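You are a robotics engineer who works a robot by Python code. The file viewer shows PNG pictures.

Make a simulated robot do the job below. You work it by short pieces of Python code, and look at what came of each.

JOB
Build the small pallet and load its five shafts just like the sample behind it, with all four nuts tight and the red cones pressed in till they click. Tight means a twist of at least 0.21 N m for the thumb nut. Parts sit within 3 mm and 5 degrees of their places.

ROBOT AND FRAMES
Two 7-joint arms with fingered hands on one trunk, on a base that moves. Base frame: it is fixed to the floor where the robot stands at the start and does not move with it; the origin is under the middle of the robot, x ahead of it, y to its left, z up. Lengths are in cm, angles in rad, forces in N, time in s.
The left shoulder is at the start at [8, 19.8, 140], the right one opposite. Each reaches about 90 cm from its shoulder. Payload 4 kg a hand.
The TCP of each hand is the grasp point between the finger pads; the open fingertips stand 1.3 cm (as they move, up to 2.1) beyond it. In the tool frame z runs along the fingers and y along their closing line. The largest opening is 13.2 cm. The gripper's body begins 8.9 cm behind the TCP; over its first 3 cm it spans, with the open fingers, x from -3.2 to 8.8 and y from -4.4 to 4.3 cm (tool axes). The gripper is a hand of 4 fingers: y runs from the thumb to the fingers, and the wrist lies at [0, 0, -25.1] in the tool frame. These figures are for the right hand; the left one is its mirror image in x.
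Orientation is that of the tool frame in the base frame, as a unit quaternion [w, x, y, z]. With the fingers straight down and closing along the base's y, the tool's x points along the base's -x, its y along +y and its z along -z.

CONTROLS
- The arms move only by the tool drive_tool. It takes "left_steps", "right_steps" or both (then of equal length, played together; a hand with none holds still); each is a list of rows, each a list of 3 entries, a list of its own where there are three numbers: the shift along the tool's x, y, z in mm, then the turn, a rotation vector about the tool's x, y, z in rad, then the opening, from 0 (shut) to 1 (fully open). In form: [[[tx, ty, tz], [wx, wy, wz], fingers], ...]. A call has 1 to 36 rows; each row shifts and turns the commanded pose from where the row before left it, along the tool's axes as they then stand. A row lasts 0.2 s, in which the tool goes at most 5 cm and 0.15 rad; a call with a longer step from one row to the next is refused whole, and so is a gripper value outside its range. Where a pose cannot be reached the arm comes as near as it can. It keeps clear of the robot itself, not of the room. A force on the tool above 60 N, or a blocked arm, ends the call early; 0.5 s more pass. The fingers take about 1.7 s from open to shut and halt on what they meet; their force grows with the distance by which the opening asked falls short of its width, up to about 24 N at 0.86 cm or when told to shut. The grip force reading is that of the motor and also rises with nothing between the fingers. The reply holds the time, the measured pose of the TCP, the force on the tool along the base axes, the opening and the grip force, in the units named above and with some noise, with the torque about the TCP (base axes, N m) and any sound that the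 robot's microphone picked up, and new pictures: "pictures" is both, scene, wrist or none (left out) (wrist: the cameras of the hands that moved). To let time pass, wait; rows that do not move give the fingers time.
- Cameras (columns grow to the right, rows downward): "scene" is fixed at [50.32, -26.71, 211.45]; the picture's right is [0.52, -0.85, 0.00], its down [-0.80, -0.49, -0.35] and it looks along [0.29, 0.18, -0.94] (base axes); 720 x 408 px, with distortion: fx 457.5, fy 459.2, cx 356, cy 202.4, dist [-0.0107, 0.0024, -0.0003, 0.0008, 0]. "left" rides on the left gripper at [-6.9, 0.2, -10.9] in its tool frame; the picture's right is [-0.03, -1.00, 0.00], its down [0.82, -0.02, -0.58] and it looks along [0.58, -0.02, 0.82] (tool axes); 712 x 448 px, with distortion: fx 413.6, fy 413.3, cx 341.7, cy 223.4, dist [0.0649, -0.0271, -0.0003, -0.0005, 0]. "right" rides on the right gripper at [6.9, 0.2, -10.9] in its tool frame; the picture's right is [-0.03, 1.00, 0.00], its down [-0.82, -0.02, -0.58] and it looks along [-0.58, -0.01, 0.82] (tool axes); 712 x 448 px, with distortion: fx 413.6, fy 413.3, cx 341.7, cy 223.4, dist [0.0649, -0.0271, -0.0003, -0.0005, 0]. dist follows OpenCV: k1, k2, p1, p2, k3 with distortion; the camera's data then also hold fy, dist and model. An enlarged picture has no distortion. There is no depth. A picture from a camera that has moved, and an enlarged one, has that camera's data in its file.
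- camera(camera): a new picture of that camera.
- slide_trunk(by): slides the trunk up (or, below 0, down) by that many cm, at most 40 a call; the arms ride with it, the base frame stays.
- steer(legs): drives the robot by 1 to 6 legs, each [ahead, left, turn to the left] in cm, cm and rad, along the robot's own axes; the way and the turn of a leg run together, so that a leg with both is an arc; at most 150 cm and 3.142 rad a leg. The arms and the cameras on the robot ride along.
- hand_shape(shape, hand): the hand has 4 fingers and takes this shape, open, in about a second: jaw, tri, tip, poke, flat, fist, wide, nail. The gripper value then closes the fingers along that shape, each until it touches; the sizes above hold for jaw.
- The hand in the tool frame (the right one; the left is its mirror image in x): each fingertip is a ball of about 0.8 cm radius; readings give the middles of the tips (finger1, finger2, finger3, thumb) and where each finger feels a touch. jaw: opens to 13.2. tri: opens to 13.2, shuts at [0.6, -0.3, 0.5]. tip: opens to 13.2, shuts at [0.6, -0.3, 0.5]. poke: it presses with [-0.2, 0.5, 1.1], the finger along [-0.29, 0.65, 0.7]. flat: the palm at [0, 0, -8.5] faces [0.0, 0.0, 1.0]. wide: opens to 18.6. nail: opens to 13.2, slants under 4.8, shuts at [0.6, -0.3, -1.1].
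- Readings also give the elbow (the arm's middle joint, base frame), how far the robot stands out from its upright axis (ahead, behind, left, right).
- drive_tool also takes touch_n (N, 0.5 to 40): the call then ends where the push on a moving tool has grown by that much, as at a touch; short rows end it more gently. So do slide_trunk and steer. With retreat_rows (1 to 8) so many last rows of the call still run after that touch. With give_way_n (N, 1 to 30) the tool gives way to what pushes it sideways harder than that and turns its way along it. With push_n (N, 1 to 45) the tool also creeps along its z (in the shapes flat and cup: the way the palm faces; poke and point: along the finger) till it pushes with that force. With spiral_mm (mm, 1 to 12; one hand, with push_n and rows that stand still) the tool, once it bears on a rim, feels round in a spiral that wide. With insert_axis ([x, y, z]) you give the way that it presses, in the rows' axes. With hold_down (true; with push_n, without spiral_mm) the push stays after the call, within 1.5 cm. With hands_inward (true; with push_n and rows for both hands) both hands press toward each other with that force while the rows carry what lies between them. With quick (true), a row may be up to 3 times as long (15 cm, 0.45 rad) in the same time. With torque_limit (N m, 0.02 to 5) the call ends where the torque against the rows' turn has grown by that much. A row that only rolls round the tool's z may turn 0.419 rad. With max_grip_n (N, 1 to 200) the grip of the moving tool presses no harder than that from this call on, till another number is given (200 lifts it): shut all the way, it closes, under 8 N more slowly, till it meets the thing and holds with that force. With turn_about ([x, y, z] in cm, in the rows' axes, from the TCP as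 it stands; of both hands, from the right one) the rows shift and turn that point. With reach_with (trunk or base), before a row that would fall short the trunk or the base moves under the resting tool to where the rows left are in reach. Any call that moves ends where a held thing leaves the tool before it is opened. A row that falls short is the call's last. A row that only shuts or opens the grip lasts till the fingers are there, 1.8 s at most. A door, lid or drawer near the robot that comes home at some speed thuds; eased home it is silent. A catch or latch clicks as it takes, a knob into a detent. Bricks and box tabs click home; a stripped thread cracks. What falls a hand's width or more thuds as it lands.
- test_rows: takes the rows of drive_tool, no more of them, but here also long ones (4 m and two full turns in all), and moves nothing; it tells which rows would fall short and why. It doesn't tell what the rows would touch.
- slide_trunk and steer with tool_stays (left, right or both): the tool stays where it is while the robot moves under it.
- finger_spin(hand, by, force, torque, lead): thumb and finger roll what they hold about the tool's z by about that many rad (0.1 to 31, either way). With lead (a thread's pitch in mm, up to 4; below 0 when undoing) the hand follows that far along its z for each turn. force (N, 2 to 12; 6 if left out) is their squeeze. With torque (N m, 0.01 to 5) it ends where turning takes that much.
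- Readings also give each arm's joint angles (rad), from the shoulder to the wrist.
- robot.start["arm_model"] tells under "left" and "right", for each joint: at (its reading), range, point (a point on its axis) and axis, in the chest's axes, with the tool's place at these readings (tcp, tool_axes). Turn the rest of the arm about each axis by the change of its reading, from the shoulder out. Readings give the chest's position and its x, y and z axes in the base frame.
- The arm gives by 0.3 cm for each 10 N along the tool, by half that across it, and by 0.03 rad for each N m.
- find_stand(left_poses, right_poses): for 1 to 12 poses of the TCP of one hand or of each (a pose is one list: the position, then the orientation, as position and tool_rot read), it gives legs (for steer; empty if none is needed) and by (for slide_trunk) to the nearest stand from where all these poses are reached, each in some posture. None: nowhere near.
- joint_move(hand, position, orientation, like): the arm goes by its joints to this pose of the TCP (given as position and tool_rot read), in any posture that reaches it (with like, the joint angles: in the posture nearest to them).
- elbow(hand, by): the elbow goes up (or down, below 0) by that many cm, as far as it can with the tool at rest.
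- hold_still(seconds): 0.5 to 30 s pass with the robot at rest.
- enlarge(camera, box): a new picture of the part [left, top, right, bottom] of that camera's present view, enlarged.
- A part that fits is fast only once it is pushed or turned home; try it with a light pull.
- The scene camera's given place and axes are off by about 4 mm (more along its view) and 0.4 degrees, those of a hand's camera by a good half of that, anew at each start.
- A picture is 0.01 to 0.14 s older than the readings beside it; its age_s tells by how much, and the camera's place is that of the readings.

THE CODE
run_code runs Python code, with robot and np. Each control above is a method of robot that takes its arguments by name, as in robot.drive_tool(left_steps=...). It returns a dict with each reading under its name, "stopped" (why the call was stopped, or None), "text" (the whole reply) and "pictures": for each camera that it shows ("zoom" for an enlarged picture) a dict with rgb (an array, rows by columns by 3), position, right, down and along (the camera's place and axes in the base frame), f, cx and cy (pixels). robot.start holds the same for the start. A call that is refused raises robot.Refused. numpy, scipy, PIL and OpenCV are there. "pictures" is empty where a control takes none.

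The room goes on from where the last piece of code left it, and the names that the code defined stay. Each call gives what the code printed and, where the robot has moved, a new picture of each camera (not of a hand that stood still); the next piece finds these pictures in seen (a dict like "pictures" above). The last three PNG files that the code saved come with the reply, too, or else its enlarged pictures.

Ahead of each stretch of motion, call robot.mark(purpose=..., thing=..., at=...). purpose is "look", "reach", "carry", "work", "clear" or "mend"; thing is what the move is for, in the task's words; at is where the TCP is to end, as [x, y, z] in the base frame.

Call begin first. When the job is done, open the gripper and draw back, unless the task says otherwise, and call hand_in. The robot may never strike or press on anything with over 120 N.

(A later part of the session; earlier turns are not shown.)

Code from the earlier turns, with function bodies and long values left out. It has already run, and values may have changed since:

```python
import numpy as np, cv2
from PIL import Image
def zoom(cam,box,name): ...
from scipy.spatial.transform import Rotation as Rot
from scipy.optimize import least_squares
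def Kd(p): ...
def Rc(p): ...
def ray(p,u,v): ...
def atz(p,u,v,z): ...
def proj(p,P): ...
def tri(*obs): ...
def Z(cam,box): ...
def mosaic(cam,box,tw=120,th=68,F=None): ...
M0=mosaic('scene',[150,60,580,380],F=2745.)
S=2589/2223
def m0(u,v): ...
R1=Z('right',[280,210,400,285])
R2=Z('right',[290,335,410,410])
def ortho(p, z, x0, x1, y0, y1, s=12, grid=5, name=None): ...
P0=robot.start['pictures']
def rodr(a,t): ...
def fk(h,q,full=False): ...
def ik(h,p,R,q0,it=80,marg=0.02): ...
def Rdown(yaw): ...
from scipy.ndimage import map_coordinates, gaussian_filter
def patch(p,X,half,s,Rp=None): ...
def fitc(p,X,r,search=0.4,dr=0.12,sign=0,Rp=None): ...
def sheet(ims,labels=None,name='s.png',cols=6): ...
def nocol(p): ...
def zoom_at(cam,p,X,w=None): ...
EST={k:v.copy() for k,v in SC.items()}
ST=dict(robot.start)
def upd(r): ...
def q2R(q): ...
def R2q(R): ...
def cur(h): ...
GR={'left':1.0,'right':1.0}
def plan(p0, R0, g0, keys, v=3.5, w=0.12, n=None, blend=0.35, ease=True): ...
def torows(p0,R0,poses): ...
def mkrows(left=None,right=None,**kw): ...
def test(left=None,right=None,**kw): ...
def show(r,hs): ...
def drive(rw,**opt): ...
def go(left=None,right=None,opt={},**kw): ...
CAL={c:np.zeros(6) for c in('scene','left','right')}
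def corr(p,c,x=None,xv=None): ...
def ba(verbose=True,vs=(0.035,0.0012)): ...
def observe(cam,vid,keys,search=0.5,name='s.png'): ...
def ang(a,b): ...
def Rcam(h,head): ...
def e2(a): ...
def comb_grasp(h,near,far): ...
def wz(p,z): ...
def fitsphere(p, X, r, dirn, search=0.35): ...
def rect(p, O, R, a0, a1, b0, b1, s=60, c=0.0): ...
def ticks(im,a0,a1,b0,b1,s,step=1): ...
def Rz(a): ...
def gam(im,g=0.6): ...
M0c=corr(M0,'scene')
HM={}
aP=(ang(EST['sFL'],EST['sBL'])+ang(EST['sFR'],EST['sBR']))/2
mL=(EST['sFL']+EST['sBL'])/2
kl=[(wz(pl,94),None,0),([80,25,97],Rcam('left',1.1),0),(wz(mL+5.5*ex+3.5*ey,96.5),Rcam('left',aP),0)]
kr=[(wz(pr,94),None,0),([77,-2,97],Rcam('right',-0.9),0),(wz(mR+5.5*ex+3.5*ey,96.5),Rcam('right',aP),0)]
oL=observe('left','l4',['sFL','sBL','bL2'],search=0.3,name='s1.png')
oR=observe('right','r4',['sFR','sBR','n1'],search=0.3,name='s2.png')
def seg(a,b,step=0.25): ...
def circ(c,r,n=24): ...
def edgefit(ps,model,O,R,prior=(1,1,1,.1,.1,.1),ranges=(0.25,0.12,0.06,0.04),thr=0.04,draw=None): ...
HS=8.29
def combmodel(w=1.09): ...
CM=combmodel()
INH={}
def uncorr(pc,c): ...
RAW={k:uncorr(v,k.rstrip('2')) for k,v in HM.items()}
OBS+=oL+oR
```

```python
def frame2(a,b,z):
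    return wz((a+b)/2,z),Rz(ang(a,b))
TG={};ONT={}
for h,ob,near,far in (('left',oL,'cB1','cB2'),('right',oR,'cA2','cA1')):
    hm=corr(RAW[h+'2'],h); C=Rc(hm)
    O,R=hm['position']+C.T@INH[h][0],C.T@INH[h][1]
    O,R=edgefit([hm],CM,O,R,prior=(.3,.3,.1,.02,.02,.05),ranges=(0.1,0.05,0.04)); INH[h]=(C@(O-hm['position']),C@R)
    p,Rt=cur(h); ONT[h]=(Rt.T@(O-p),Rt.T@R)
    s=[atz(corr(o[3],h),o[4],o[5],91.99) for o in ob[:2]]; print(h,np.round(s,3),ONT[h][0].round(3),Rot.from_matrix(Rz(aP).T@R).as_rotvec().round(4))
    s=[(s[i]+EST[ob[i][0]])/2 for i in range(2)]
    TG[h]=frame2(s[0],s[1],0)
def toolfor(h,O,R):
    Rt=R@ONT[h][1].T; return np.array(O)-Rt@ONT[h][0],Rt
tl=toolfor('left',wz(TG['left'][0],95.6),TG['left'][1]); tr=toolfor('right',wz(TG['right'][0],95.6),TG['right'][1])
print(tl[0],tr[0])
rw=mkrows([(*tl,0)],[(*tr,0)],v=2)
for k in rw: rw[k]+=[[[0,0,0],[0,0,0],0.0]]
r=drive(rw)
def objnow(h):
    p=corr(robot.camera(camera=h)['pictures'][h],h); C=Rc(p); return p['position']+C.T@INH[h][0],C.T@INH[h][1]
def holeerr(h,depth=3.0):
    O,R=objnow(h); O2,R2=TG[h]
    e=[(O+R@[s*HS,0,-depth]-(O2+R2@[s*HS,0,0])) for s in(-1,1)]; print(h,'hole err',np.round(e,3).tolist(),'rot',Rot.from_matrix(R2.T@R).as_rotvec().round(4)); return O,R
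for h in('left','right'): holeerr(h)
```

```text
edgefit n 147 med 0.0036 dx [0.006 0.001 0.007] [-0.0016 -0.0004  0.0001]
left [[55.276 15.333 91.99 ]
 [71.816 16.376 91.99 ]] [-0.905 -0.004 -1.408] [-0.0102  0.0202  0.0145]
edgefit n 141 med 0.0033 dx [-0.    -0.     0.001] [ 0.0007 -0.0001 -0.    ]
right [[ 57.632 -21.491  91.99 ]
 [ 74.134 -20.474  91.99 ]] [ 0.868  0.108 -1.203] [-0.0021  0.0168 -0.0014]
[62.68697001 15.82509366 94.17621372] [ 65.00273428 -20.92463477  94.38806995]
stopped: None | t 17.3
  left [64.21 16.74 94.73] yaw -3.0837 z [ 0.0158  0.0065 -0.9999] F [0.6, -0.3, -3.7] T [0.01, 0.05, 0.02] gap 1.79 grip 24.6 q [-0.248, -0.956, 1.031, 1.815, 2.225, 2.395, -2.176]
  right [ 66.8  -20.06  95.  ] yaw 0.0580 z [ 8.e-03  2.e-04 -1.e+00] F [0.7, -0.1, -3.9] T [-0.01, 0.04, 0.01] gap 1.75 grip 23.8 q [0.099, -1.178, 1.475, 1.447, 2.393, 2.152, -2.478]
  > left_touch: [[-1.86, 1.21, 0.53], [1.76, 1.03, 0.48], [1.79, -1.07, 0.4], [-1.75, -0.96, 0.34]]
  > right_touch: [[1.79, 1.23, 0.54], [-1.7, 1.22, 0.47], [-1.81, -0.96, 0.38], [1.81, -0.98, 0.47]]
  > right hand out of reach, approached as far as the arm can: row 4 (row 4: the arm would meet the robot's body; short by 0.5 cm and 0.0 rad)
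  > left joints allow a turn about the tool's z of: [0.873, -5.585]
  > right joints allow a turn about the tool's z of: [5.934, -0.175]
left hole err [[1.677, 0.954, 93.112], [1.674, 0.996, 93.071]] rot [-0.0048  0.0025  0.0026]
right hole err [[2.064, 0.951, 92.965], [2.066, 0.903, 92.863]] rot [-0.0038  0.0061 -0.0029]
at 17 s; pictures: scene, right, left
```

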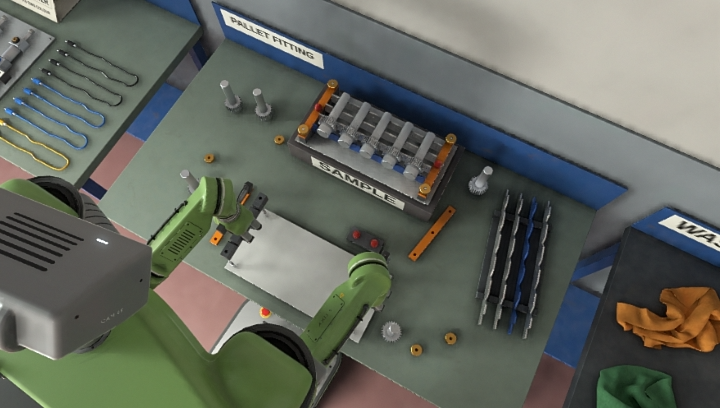

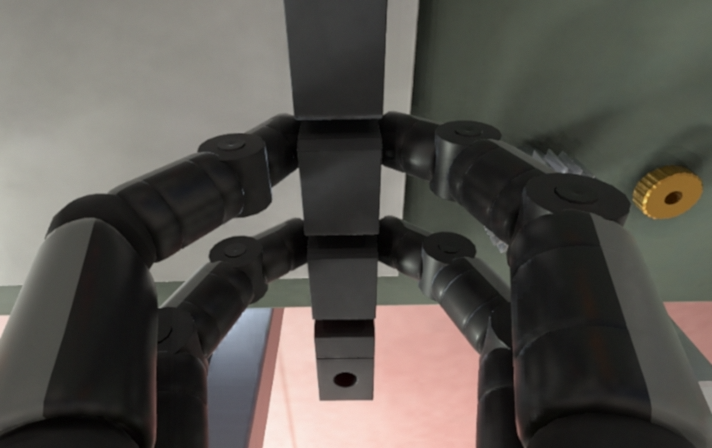

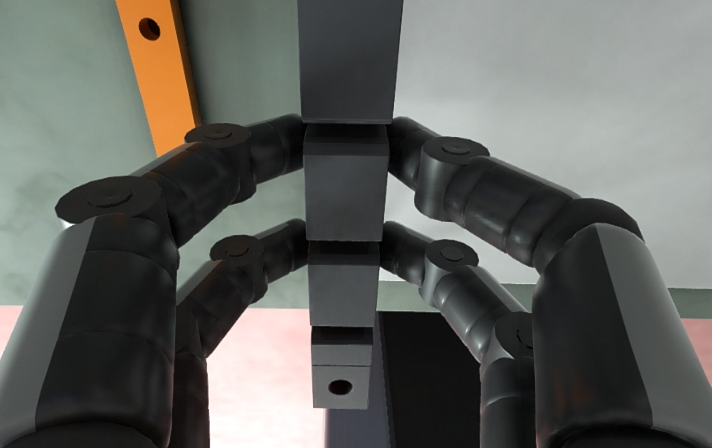

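```python
print(ST['right_elbow'],ST['left_elbow'])
test([(*tl,0),(tl[0]-[0,0,7],None,0)],[(*tr,0),(tr[0]-[0,0,7],None,0)],v=1.5)
r=upd(robot.elbow(hand='right',by=-5)); show(r,['right','left']); print(ST['right_elbow'])
test([(*tl,0),(tl[0]-[0,0,7],None,0)],[(*tr,0),(tr[0]-[0,0,7],None,0)],v=1.5)
```

```text
[35.89, -16.7, 118.43] [34.72, 23.9, 113.49]
9 rows: every row is in reach
left fingertips at the last pose, as now bent (base frame): [[64.4, 17.7, 86.8], [60.8, 17.5, 86.8], [60.9, 14.4, 86.8], [64.6, 14.6, 86.9]]
right fingertips at the last pose, as now bent (base frame): [[67.0, -22.2, 86.8], [63.4, -22.4, 86.8], [63.3, -19.3, 86.8], [66.8, -19.1, 86.9]]
stopped: None | t 18.1
  right [ 66.77 -20.05  95.02] yaw 0.0580 z [ 8.e-03  2.e-04 -1.e+00] F [0.3, -0.5, -3.3] T [0.0, 0.03, -0.01] gap 1.75 grip 24.1 q [0.099, -1.15, 1.436, 1.482, 2.367, 2.196, -2.505]
  left [64.09 16.78 94.87] yaw -3.0877 z [ 0.0177  0.0125 -0.9998] F [0.1, 0.3, -2.2] T [-0.02, 0.03, 0.02] gap 1.79 grip 24.1 q [-0.25, -0.979, 1.063, 1.806, 2.224, 2.391, -2.173]
  > left_touch: [[-1.8, 1.23, 0.48], [1.82, 1.04, 0.42], [1.83, -1.12, 0.4], [-1.77, -0.95, 0.43]]
  > right_touch: [[1.81, 1.25, 0.46], [-1.7, 1.18, 0.42], [-1.75, -1.05, 0.4], [1.75, -1.05, 0.57]]
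[35.98, -16.76, 117.63]
9 rows: every row is in reach
left fingertips at the last pose, as now bent (base frame): [[64.5, 17.6, 86.7], [60.9, 17.4, 86.7], [61.1, 14.3, 86.8], [64.8, 14.5, 86.8]]
right fingertips at the last pose, as now bent (base frame): [[67.1, -22.2, 86.8], [63.5, -22.4, 86.8], [63.3, -19.3, 86.8], [66.9, -19.1, 86.8]]
at 18 s; pictures: scene
```

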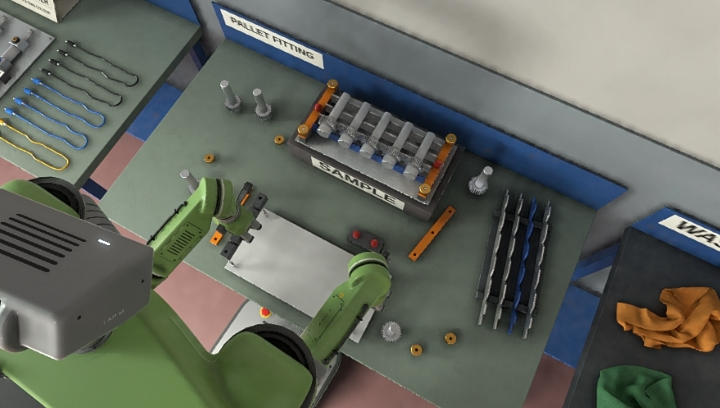

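```python
def still(rw,n=1):
    for k in rw: rw[k]=rw[k]+[[[0,0,0],[0,0,0],rw[k][-1][2]]]*n
    return rw
r=drive(still(mkrows([(*tl,0)],[(*tr,0)],v=1.0)))
for h in('left','right'): holeerr(h)
```

```text
stopped: stopped in row 4 (right hand): the arm was blocked (arm near the robot's body); the commanded pose is now the measured one | t 20.1
  left [63.75 16.6  94.7 ] yaw -3.0857 z [ 0.0178  0.0065 -0.9998] F [0.3, -0.2, -2.6] T [0.01, 0.04, 0.01] gap 1.79 grip 24.2 q [-0.267, -0.993, 1.063, 1.822, 2.22, 2.396, -2.161]
  right [ 66.27 -20.35  94.78] yaw 0.0599 z [ 0.0138  0.0064 -0.9999] F [0.4, -0.5, -2.9] T [0.01, 0.06, -0.04] gap 1.75 grip 24.0 q [0.119, -1.157, 1.412, 1.522, 2.372, 2.199, -2.525]
  > left_touch: [[-1.81, 1.28, 0.57], [1.74, 1.13, 0.57], [1.87, -1.1, 0.39], [-1.75, -0.91, 0.42]]
  > right_touch: [[1.8, 1.22, 0.47], [-1.87, 1.15, 0.52], [-1.81, -0.92, 0.55], [1.78, -1.1, 0.46]]
  > left joints allow a turn about the tool's z of: [0.873, -5.411]
  > right joints allow a turn about the tool's z of: [5.934, -0.349]
  > the right upper arm leant on something, up to 51 N
  > hardest press of base, trunk or arm so far: 49 N
  > stops so far: 1
  > stopped in row 4 (right hand): the arm was blocked (arm near the robot's body); the commanded pose is now the measured one
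left hole err [[1.095, 0.789, 93.182], [1.092, 0.83, 93.165]] rot [-0.0037  0.001   0.0025]
right hole err [[1.394, 0.776, 92.907], [1.394, 0.767, 92.886]] rot [ 0.0013  0.0012 -0.0005]
at 20 s; hardest press of base, trunk or arm so far: 49 N; pictures: scene, right, left
```

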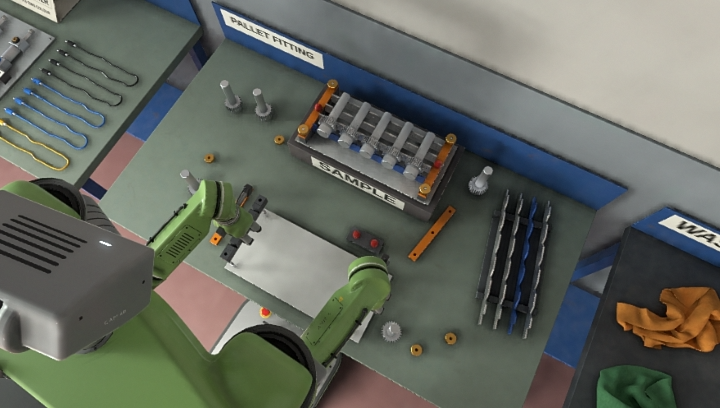

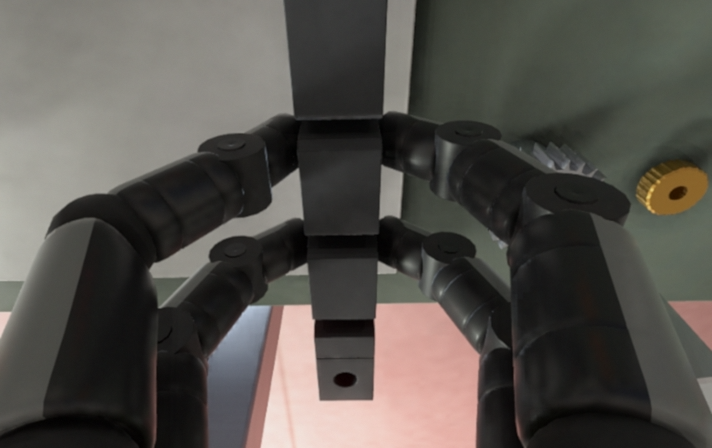

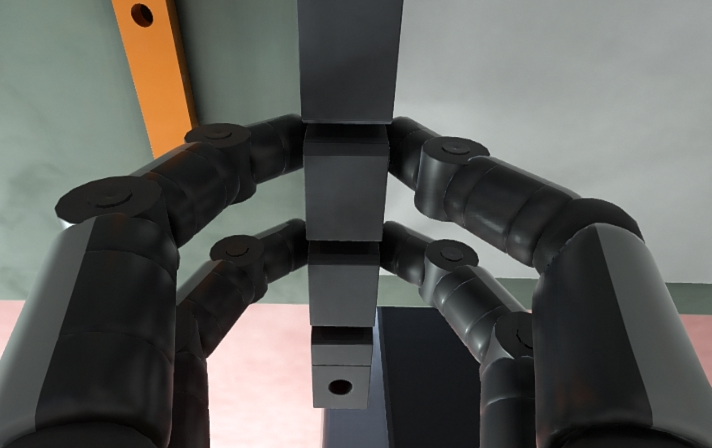

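```python
robot.mark(purpose="mend",thing="room for the right arm over the base plate",at=[66.3,-20.4,94.8])
r=upd(robot.steer(legs=[[-8,0,0]],tool_stays='both')); show(r,['left','right']); print(ST['robot x, y, heading'],ST['chest position'])
for h in('left','right'): holeerr(h)
```

```text
stopped: None | t 22.5
  left [63.86 16.51 94.64] yaw -3.0877 z [ 0.0177  0.0105 -0.9998] F [0.2, 0.5, -3.1] T [0.0, 0.03, -0.03] gap 1.79 grip 23.9 q [-0.194, -0.735, 1.138, 1.513, 2.187, 2.443, -2.267]
  right [ 66.42 -20.22  94.75] yaw 0.0600 z [ 0.0139  0.0044 -0.9999] F [-0.2, -0.2, -3.7] T [0.0, 0.02, 0.02] gap 1.71 grip 24.1 q [0.087, -0.819, 1.433, 1.196, 2.335, 2.255, -2.527]
  > left_touch: [[-1.8, 1.17, 0.44], [1.88, 1.11, 0.53], [1.81, -1.15, 0.42], [-1.93, -0.95, 0.38]]
  > right_touch: [[1.83, 1.26, 0.48], [-1.81, 1.23, 0.53], [-1.78, -0.97, 0.37], [1.76, -0.97, 0.57]]
  > the right upper arm leant on something, up to 4 N
  > hardest press of base, trunk or arm so far: 49 N
  > stops so far: 1
[27.38, 1.85, -0.002] [27.5, 2.12, 139.28]
left hole err [[1.228, 0.736, 92.947], [1.225, 0.777, 92.948]] rot [-0.0041 -0.      0.0025]
right hole err [[1.568, 0.769, 92.771], [1.572, 0.716, 92.745]] rot [ 0.0001  0.0016 -0.0032]
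at 23 s; hardest press of base, trunk or arm so far: 49 N; pictures: scene
```

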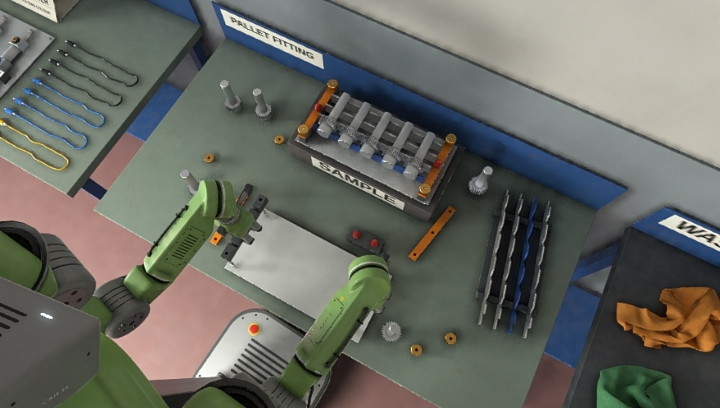

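```python
oL=observe('left','l5',['bL2'],search=0.3,name='s1.png')
oR=observe('right','r5',['n1'],search=0.3,name='s2.png')
```

```text
bL2 [66.93 25.41 86.21] [-0.03 -0.01  0.  ] 0.444
n1 [ 62.67 -37.72  86.8 ] [0.13 0.09 0.  ] 0.426
at 23 s; hardest press of base, trunk or arm so far: 49 N; pictures: s1.png, s2.png
```

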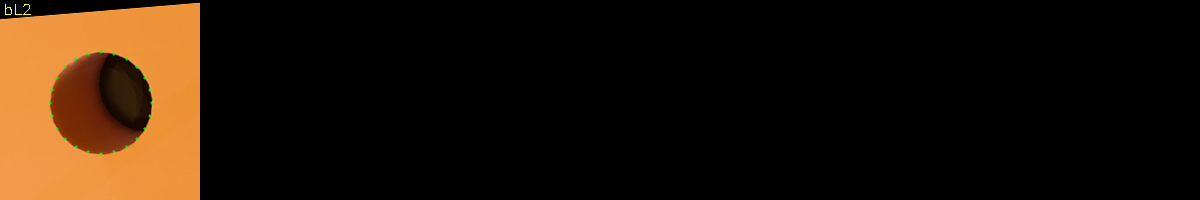

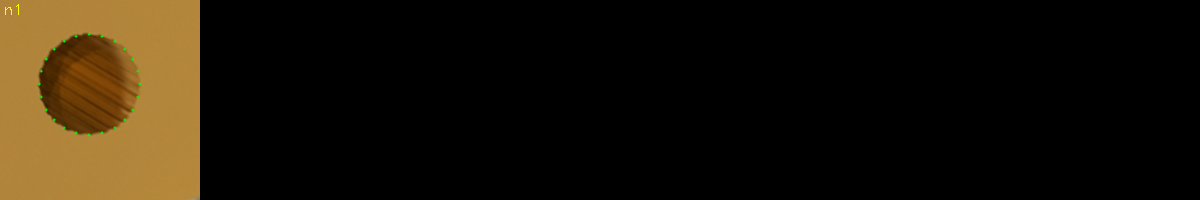

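```python
robot.mark(purpose="carry",thing="the two combs, onto the studs of the base plate",at=[float(x) for x in wz(tl[0],87.4)])
def corrmove(h,O2,R2):
    O,R=objnow(h); p,Rt=cur(h); D=R2@R.T
    return np.array(O2)+D@(p-O),D@Rt
tl=corrmove('left',wz(TG['left'][0],95.5),TG['left'][1]); tr=corrmove('right',wz(TG['right'][0],95.5),TG['right'][1])
r=drive(still(mkrows([(*tl,0)],[(*tr,0)],v=1.0)))
for h in('left','right'): holeerr(h)
oL2=observe('left','l6',['bL2'],search=0.3,name='s1.png')
oR2=observe('right','r6',['n1'],search=0.3,name='s2.png')
```

```text
stopped: None | t 24.0
  left [62.79 15.65 93.99] yaw -3.0857 z [ 0.0198  0.0086 -0.9998] F [-0.1, -0.2, -2.9] T [0.01, 0.02, 0.03] gap 1.78 grip 24.3 q [-0.232, -0.761, 1.121, 1.553, 2.192, 2.435, -2.224]
  right [ 64.84 -21.04  94.51] yaw 0.0600 z [ 0.0139  0.0024 -0.9999] F [-0.2, -0.6, -3.0] T [0.02, 0.03, -0.01] gap 1.71 grip 24.2 q [0.119, -0.881, 1.426, 1.272, 2.328, 2.265, -2.566]
  > left_touch: [[-1.8, 1.2, 0.44], [1.79, 1.17, 0.6], [1.71, -1.14, 0.41], [-1.89, -0.97, 0.38]]
  > right_touch: [[1.69, 1.29, 0.51], [-1.78, 1.16, 0.53], [-1.78, -0.96, 0.42], [1.77, -0.91, 0.44]]
  > left joints allow a turn about the tool's z of: [1.047, -5.585]
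  > right joints allow a turn about the tool's z of: [5.934, 0.0]
  > hardest press of base, trunk or arm so far: 49 N
  > stops so far: 1
left hole err [[0.16, -0.048, 92.396], [0.155, 0.018, 92.398]] rot [-0.0035 -0.0001  0.004 ]
right hole err [[-0.103, -0.106, 92.74], [-0.099, -0.172, 92.739]] rot [ 0.0004  0.0001 -0.004 ]
bL2 [66.61 25.52 86.21] [-0.35  0.1   0.  ] 0.022
n1 [ 62.58 -37.92  86.8 ] [ 0.04 -0.11  0.  ] 0.429
at 24 s; hardest press of base, trunk or arm so far: 49 N; pictures: scene, right, left, s1.png, s2.png
```

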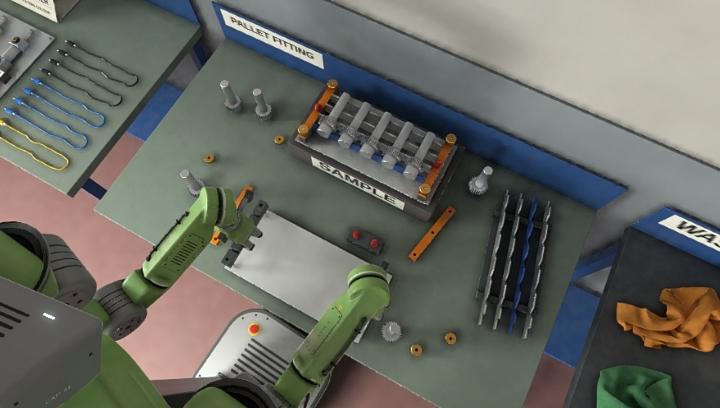

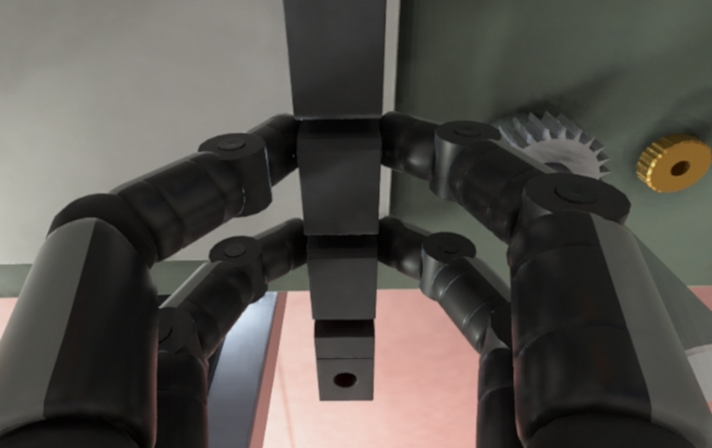

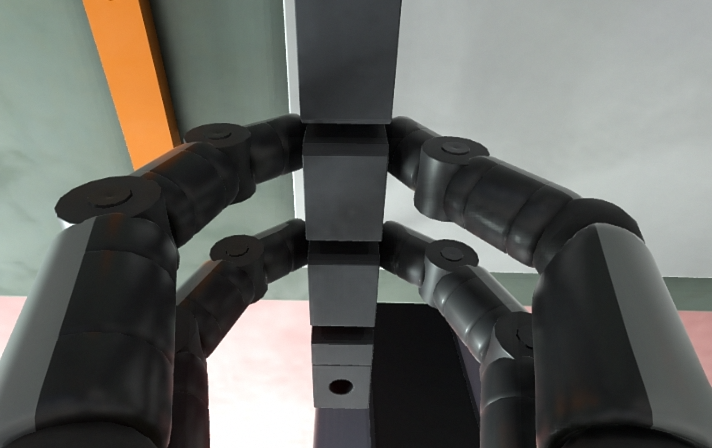

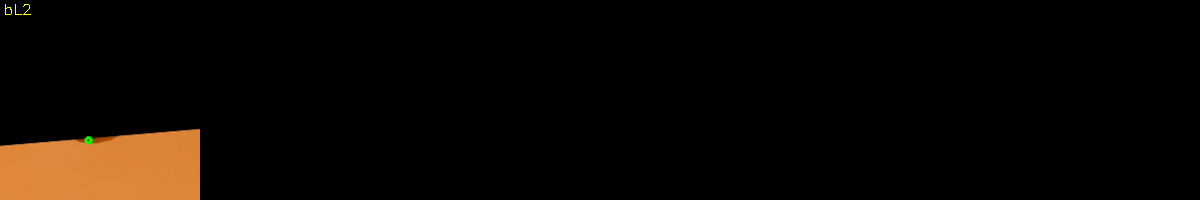

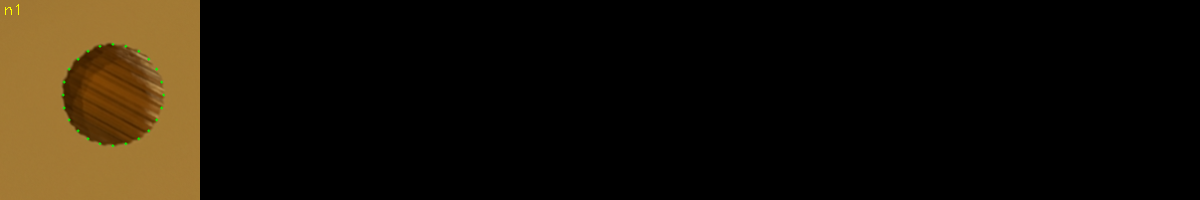

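```python
SCN=corr(P0['scene'],'scene')
def scene_holes(h,name,top=0):
    O,R=objnow(h); ims=[]; out=[]
    for s in(-1,1):
        X=O+R@[s*HS,0,0]; z=corr(zoom_at('scene',SCN,X),'scene'); Xc,rr,ov=fitc(z,X,0.445,search=0.3,dr=0.05,sign=1)
        T=TG[h][0]+TG[h][1]@[s*HS,0,0]; print(h,s,'vs hand est',(Xc-X).round(2),'vs stud',(Xc-T)[:2].round(2),round(rr,3)); out.append(Xc)
        ims+=[ov,cv2.resize(gam(patch(z,X,2.5,40)),(200,200))]
    sheet(ims,name=name,cols=4); return out
a=scene_holes('left','s1.png'); b=scene_holes('right','s2.png')
```

```text
left -1 vs hand est [-0.11 -0.08  0.  ] vs stud [ 0.05 -0.12] 0.456
left 1 vs hand est [-0.12  0.02  0.  ] vs stud [0.03 0.05] 0.448
right -1 vs hand est [-0.15 -0.33  0.  ] vs stud [-0.26 -0.44] 0.389
right 1 vs hand est [ 0.35 -0.    0.  ] vs stud [ 0.26 -0.17] 0.457
at 24 s; hardest press of base, trunk or arm so far: 49 N; pictures: s1.png, s2.png
```

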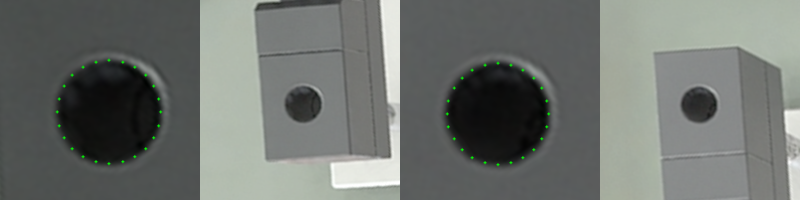

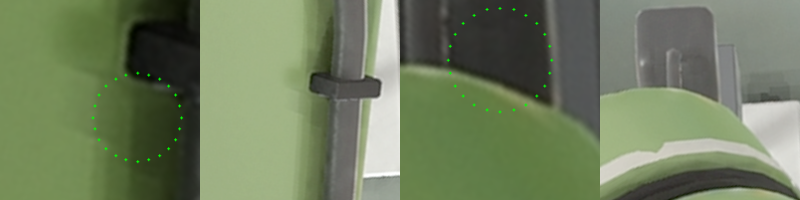

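```python
def lin(h,steps,g=None,rots=None):
    # steps: list of base-frame shifts (cm); rots: base-frame rotvecs
    p,R=cur(h); out=[]; g=GR[h] if g is None else g
    for i,s in enumerate(steps):
        w=np.zeros(3) if rots is None or i>=len(rots) else np.array(rots[i],float)
        out.append([[float(x) for x in R.T@np.array(s,float)*10],[float(x) for x in R.T@w],float(g)]); R=Rot.from_rotvec(w).as_matrix()@R
    return {h+'_steps':out}
robot.mark(purpose="carry",thing="the left comb, down onto its studs",at=[62.7,15.7,87.3])
st=[[-0.07,0.03,-0.05],[0,0,-0.1]]+[[0,0,-0.2]]*5+[[0,0,-0.5]]*10+[[0,0,-0.2]]*6
r=drive(lin('left',st,rots=[[0,0,-0.007]]),touch_n=8)
holeerr('left')
```

```text
stopped: stopped in row 21 (left hand): the force on the tool changed by as much as was asked; the commanded pose now lies on the row's line, as far along as the tool got | t 28.7
  left [62.69 15.79 88.  ] yaw -3.0977 z [ 0.0177  0.0124 -0.9998] F [1.7, 0.1, -1.3] T [-0.03, 0.06, 0.02] gap 1.78 grip 23.7 q [-0.232, -0.675, 0.908, 1.546, 2.347, 2.201, -2.073]
  > left_touch: [[-1.79, 1.26, 0.47], [1.76, 1.09, 0.56], [1.85, -1.15, 0.51], [-1.73, -1.02, 0.48]]
  > right_touch: [[1.81, 1.17, 0.56], [-1.75, 1.25, 0.44], [-1.84, -1.03, 0.44], [1.76, -0.98, 0.54]]
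  > left joints allow a turn about the tool's z of: [1.047, -5.236]
  > hardest press of base, trunk or arm so far: 49 N
  > stops so far: 1
  > stopped in row 21 (left hand): the force on the tool changed by as much as was asked; the commanded pose now lies on the row's line, as far along as the tool got
left hole err [[-0.139, 0.087, 86.33], [-0.133, -0.029, 86.364]] rot [ 0.0028 -0.002  -0.007 ]
at 29 s; hardest press of base, trunk or arm so far: 49 N; pictures: scene, left
```

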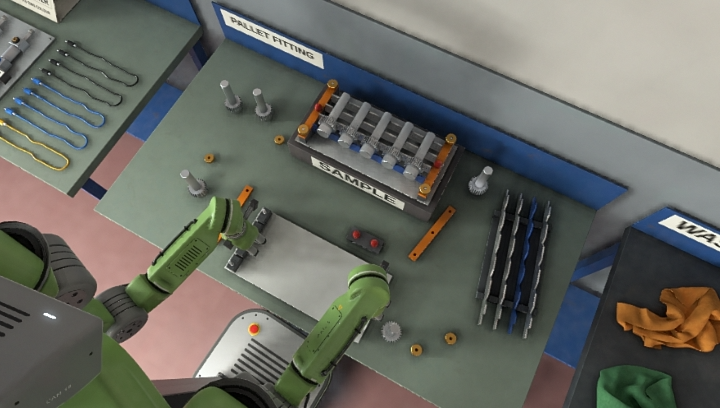

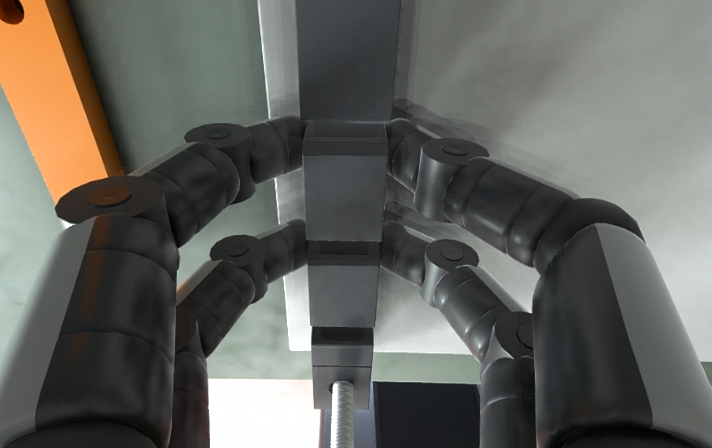

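```python
z=zoom_at('scene',SCN,EST['sFL']-[0,0,4]); Image.fromarray(gam(z['rgb'],0.8)).save('s1.png')
z=Z('left',[260,300,440,448]); Image.fromarray(gam(z['rgb'],0.8)).save('s2.png')
a=scene_holes('left','s3.png')
# plate thickness and heights from the start view of the right wrist camera
R1c=corr(R1,'right')
for nm,uv in [('corner top',(78,100)),('corner bottom',(77,85)),('stud base near edge',(249,157))]:
    print(nm,[atz(R1c,*uv,zz).round(2).tolist() for zz in(85.2,85.6,86.0)])
print(tri((M0c,1077*S,1455*S),(R1c,77,100)),tri((M0c,1254*S,1111*S),(corr(R2,'right'),168,185)))
```

```text
left -1 vs hand est [0.17 0.   0.  ] vs stud [0.03 0.08] 0.406
left 1 vs hand est [0.17 0.16 0.  ] vs stud [0.03 0.12] 0.432
corner top [[56.99, -24.12, 85.2], [56.71, -24.06, 85.6], [56.42, -23.99, 86.0]]
corner bottom [[56.71, -24.11, 85.2], [56.43, -24.05, 85.6], [56.15, -23.98, 86.0]]
stud base near edge [[58.16, -21.51, 85.2], [57.86, -21.48, 85.6], [57.56, -21.45, 86.0]]
(array([ 56.07682626, -23.96857858,  86.47097365]), [0.037, 0.037]) (array([ 75.91268137, -22.7948081 ,  86.43099692]), [0.036, 0.036])
at 29 s; hardest press of base, trunk or arm so far: 49 N; pictures: s1.png, s2.png, s3.png
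```

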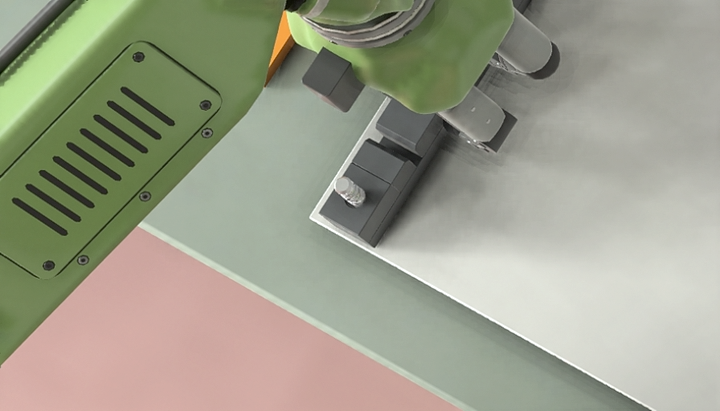

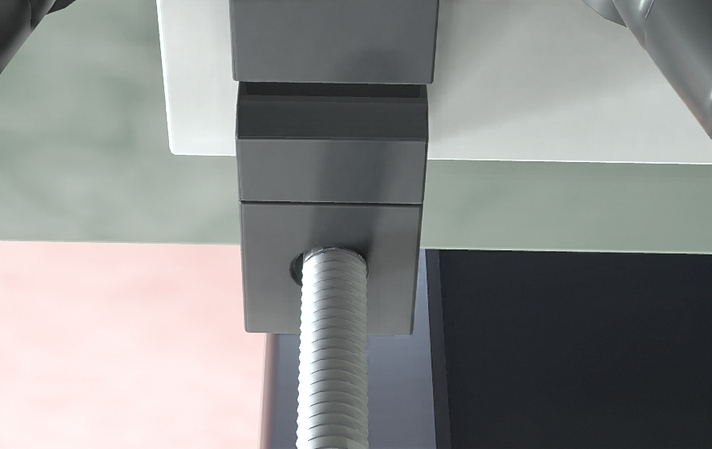

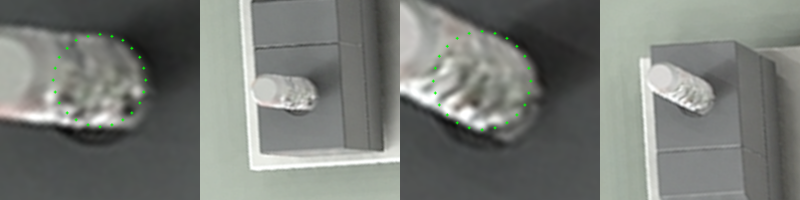

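```python
holeerr('right')
robot.mark(purpose="carry",thing="the right comb, down onto its studs",at=[64.9,-21,88.1])
st=[[0.08,0.05,-0.15],[0,0,-0.2]]+[[0,0,-0.2]]*5+[[0,0,-0.5]]*9+[[0,0,-0.2]]*6
r=drive(lin('right',st,rots=[[0,0,0.003]]),touch_n=8)
_=holeerr('right')
```

```text
right hole err [[-0.087, -0.102, 92.726], [-0.084, -0.166, 92.706]] rot [ 0.0001  0.0012 -0.0039]
stopped: stopped in row 22 (right hand): the force on the tool changed by as much as was asked; the commanded pose now lies on the row's line, as far along as the tool got | t 33.6
  right [ 64.93 -21.08  88.09] yaw 0.0600 z [ 0.0139  0.0044 -0.9999] F [0.3, 0.1, -3.4] T [0.01, -0.02, 0.0] gap 1.71 grip 24.4 q [0.119, -0.782, 1.225, 1.243, 2.454, 2.058, -2.442]
  > left_touch: [[-1.79, 1.14, 0.54], [1.77, 1.06, 0.45], [1.79, -1.07, 0.5], [-1.77, -1.0, 0.38]]
  > right_touch: [[1.81, 1.07, 0.44], [-1.81, 1.26, 0.45], [-1.87, -1.04, 0.44], [1.79, -1.03, 0.51]]
  > right joints allow a turn about the tool's z of: [5.585, -0.524]
  > hardest press of base, trunk or arm so far: 49 N
  > stops so far: 1
  > stopped in row 22 (right hand): the force on the tool changed by as much as was asked; the commanded pose now lies on the row's line, as far along as the tool got
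right hole err [[-0.14, -0.059, 86.288], [-0.137, -0.108, 86.289]] rot [-0.0003 -0.     -0.003 ]
at 34 s; hardest press of base, trunk or arm so far: 49 N; pictures: scene, right
```

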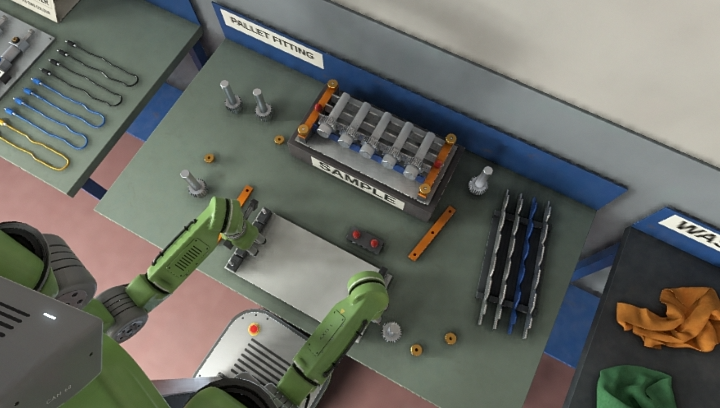

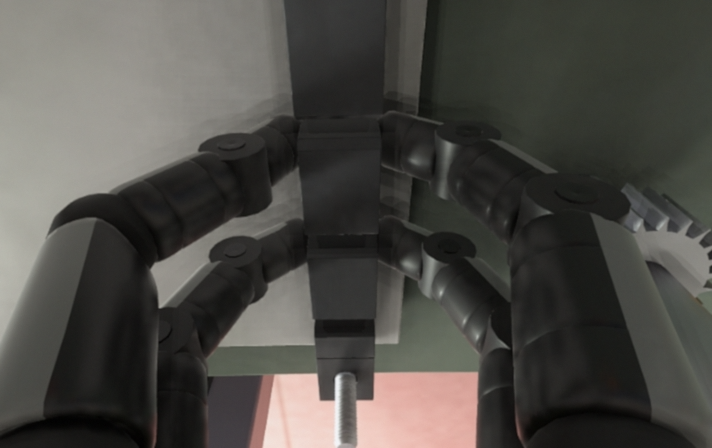

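```python
M0c=corr(M0,'scene')
aP=(ang(EST['sFL'],EST['sBL'])+ang(EST['sFR'],EST['sBR'])+2*(ang(EST['sFR'],EST['sFL'])-np.pi/2)*2)/6
PO=wz(np.mean([EST[k] for k in('sFL','sBL','sFR','sBR')],0),86.38); PR=Rz(aP); print(PO,aP,np.linalg.norm(EST['sFL']-EST['sFR']))
aS=ang(EST['SFR'],EST['SFL'])-np.pi/2; SO=wz(np.mean([EST[k] for k in('SFL','SBL','SFR','SBR')],0),86.38+EST['SFL'][2]-EST['sFL'][2]); SR=Rz(aS); print(SO,aS)
# vertical planes through the sample's four strips: columns = -y, rows = z
V=SR@np.array([[0,0,-1],[-1,0,0],[0,1,0.]])
ims=[]
for x in (5.4,1.8,-1.8,-5.4):
    ims.append(ticks(rect(M0c,SO+SR@[x-0.22,0,0],V,-21,21,-0.5,8,40),-21,21,-0.5,8,40))
Image.fromarray(np.vstack(ims)).save('s1.png')
Image.fromarray(ticks(rect(M0c,SO,SR@Rz(-np.pi/2),-22,22,-11,11,38,c=4.6),-22,22,-11,11,38,2)).save('s2.png')
```

```text
[64.71399901 -2.56991748 86.38      ] 0.06154577201339518 36.89473805330964
[ 1.04536320e+02 -9.20791372e-02  9.43566581e+01] 0.061740763681704225
at 34 s; hardest press of base, trunk or arm so far: 49 N; pictures: s1.png, s2.png
```

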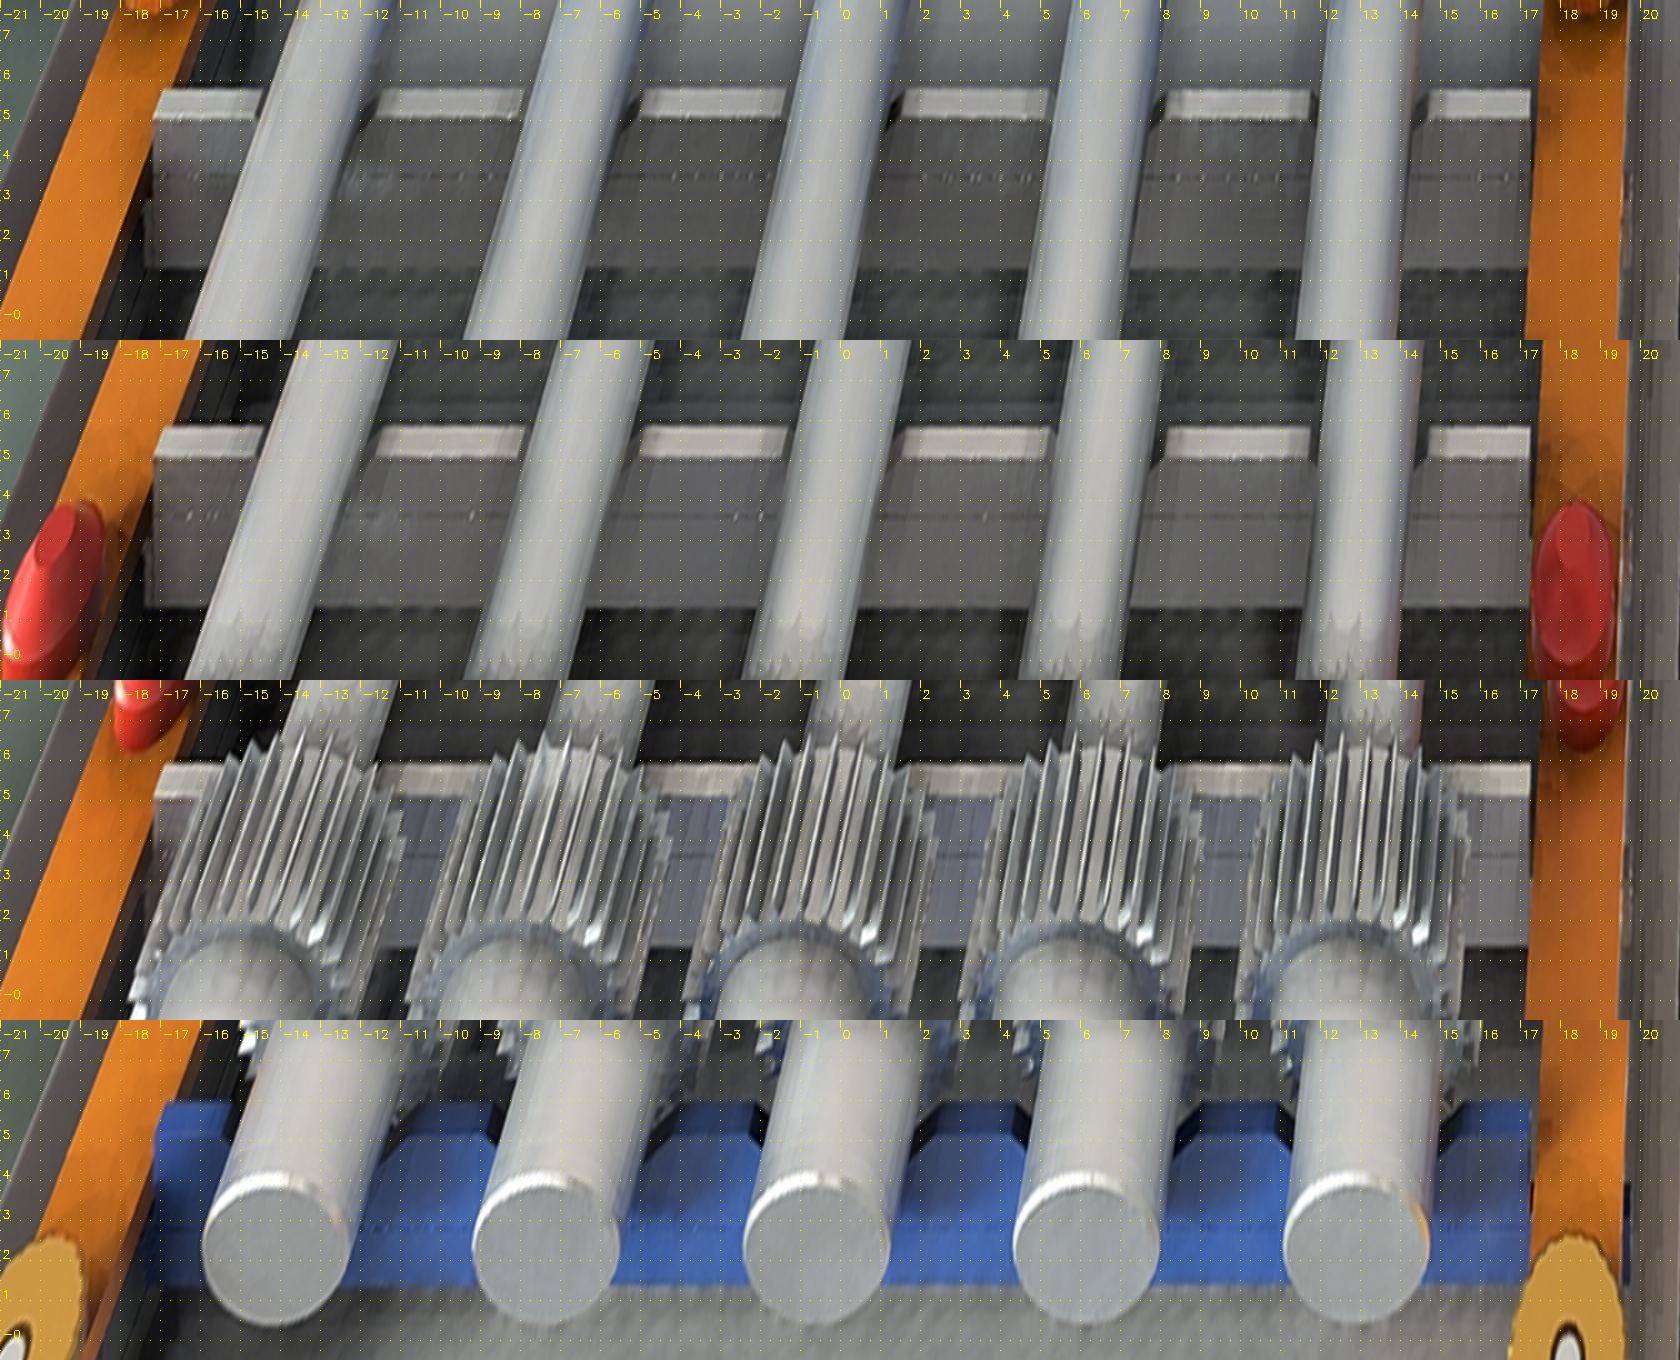

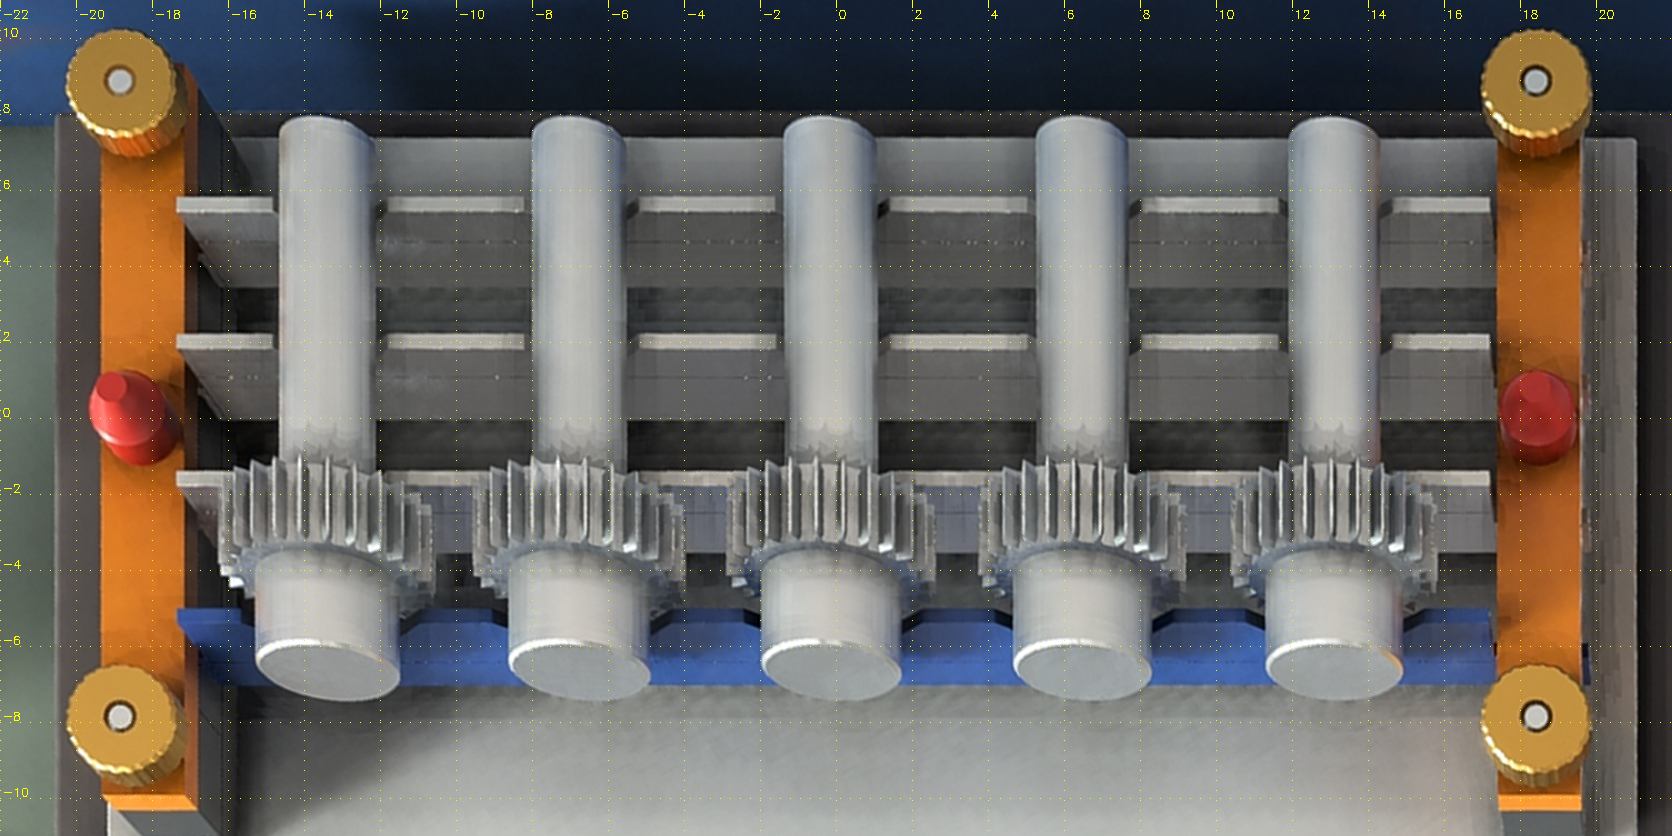

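```python
NP=6.63
def stripmodel(nw=1.5,t=0.2,L=17.22,Lt=19.5,zt=-2.05,tabs=True,vee=True):
    m=[]; c=np.arange(-2,3)*NP
    ends=np.r_[-L,np.c_[c-nw,c+nw].ravel(),L].reshape(-1,2)
    for a,b in ends:
        for y in(-t,t): m.append(seg([a+.1,y,0],[b-.1,y,0],0.3))
        for x in(a,b): m.append(seg([x,-t*.7,0],[x,t*.7,0],0.09))
    if tabs:
        for s in(-1,1):
            for y in(-t,t): m.append(seg([s*(L+.9),y,zt],[s*(Lt-.1),y,zt],0.3))
            m.append(seg([s*Lt,-t*.7,zt],[s*Lt,t*.7,zt],0.09))
    return np.vstack(m)
pk=[((1852,698),(1722,1312)),((1925,717),(1801,1334)),((1995,738),(1880,1358)),((2066,758),(1960,1380))]
for a,b in pk:
    print([(zz,round(float(np.linalg.norm(atz(M0c,a[0]*S,a[1]*S,zz)-atz(M0c,b[0]*S,b[1]*S,zz))),2)) for zz in(89,90,91)])
a=atz(M0c,pk[0][0][0]*S,pk[0][0][1]*S,90); b=atz(M0c,pk[0][1][0]*S,pk[0][1][1]*S,90); c=atz(M0c,pk[3][0][0]*S,pk[3][0][1]*S,90); d=atz(M0c,pk[3][1][0]*S,pk[3][1][1]*S,90)
KO=(a+b+c+d)/4; aK=ang(b+d,a+c); print(KO,aK)
Image.fromarray(ticks(gam(rect(M0c,KO,Rz(aK),-21,21,-9,10,40),0.8),-21,21,-9,10,40,1)).save('s1.png')
```

```text
[(89, 34.75), (90, 34.47), (91, 34.18)]
[(89, 34.72), (90, 34.44), (91, 34.15)]
[(89, 34.62), (90, 34.34), (91, 34.06)]
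[(89, 34.49), (90, 34.21), (91, 33.92)]
[ 97.07229024 -49.37421511  90.        ] 0.2556700382299388
at 34 s; hardest press of base, trunk or arm so far: 49 N; pictures: s1.png
```

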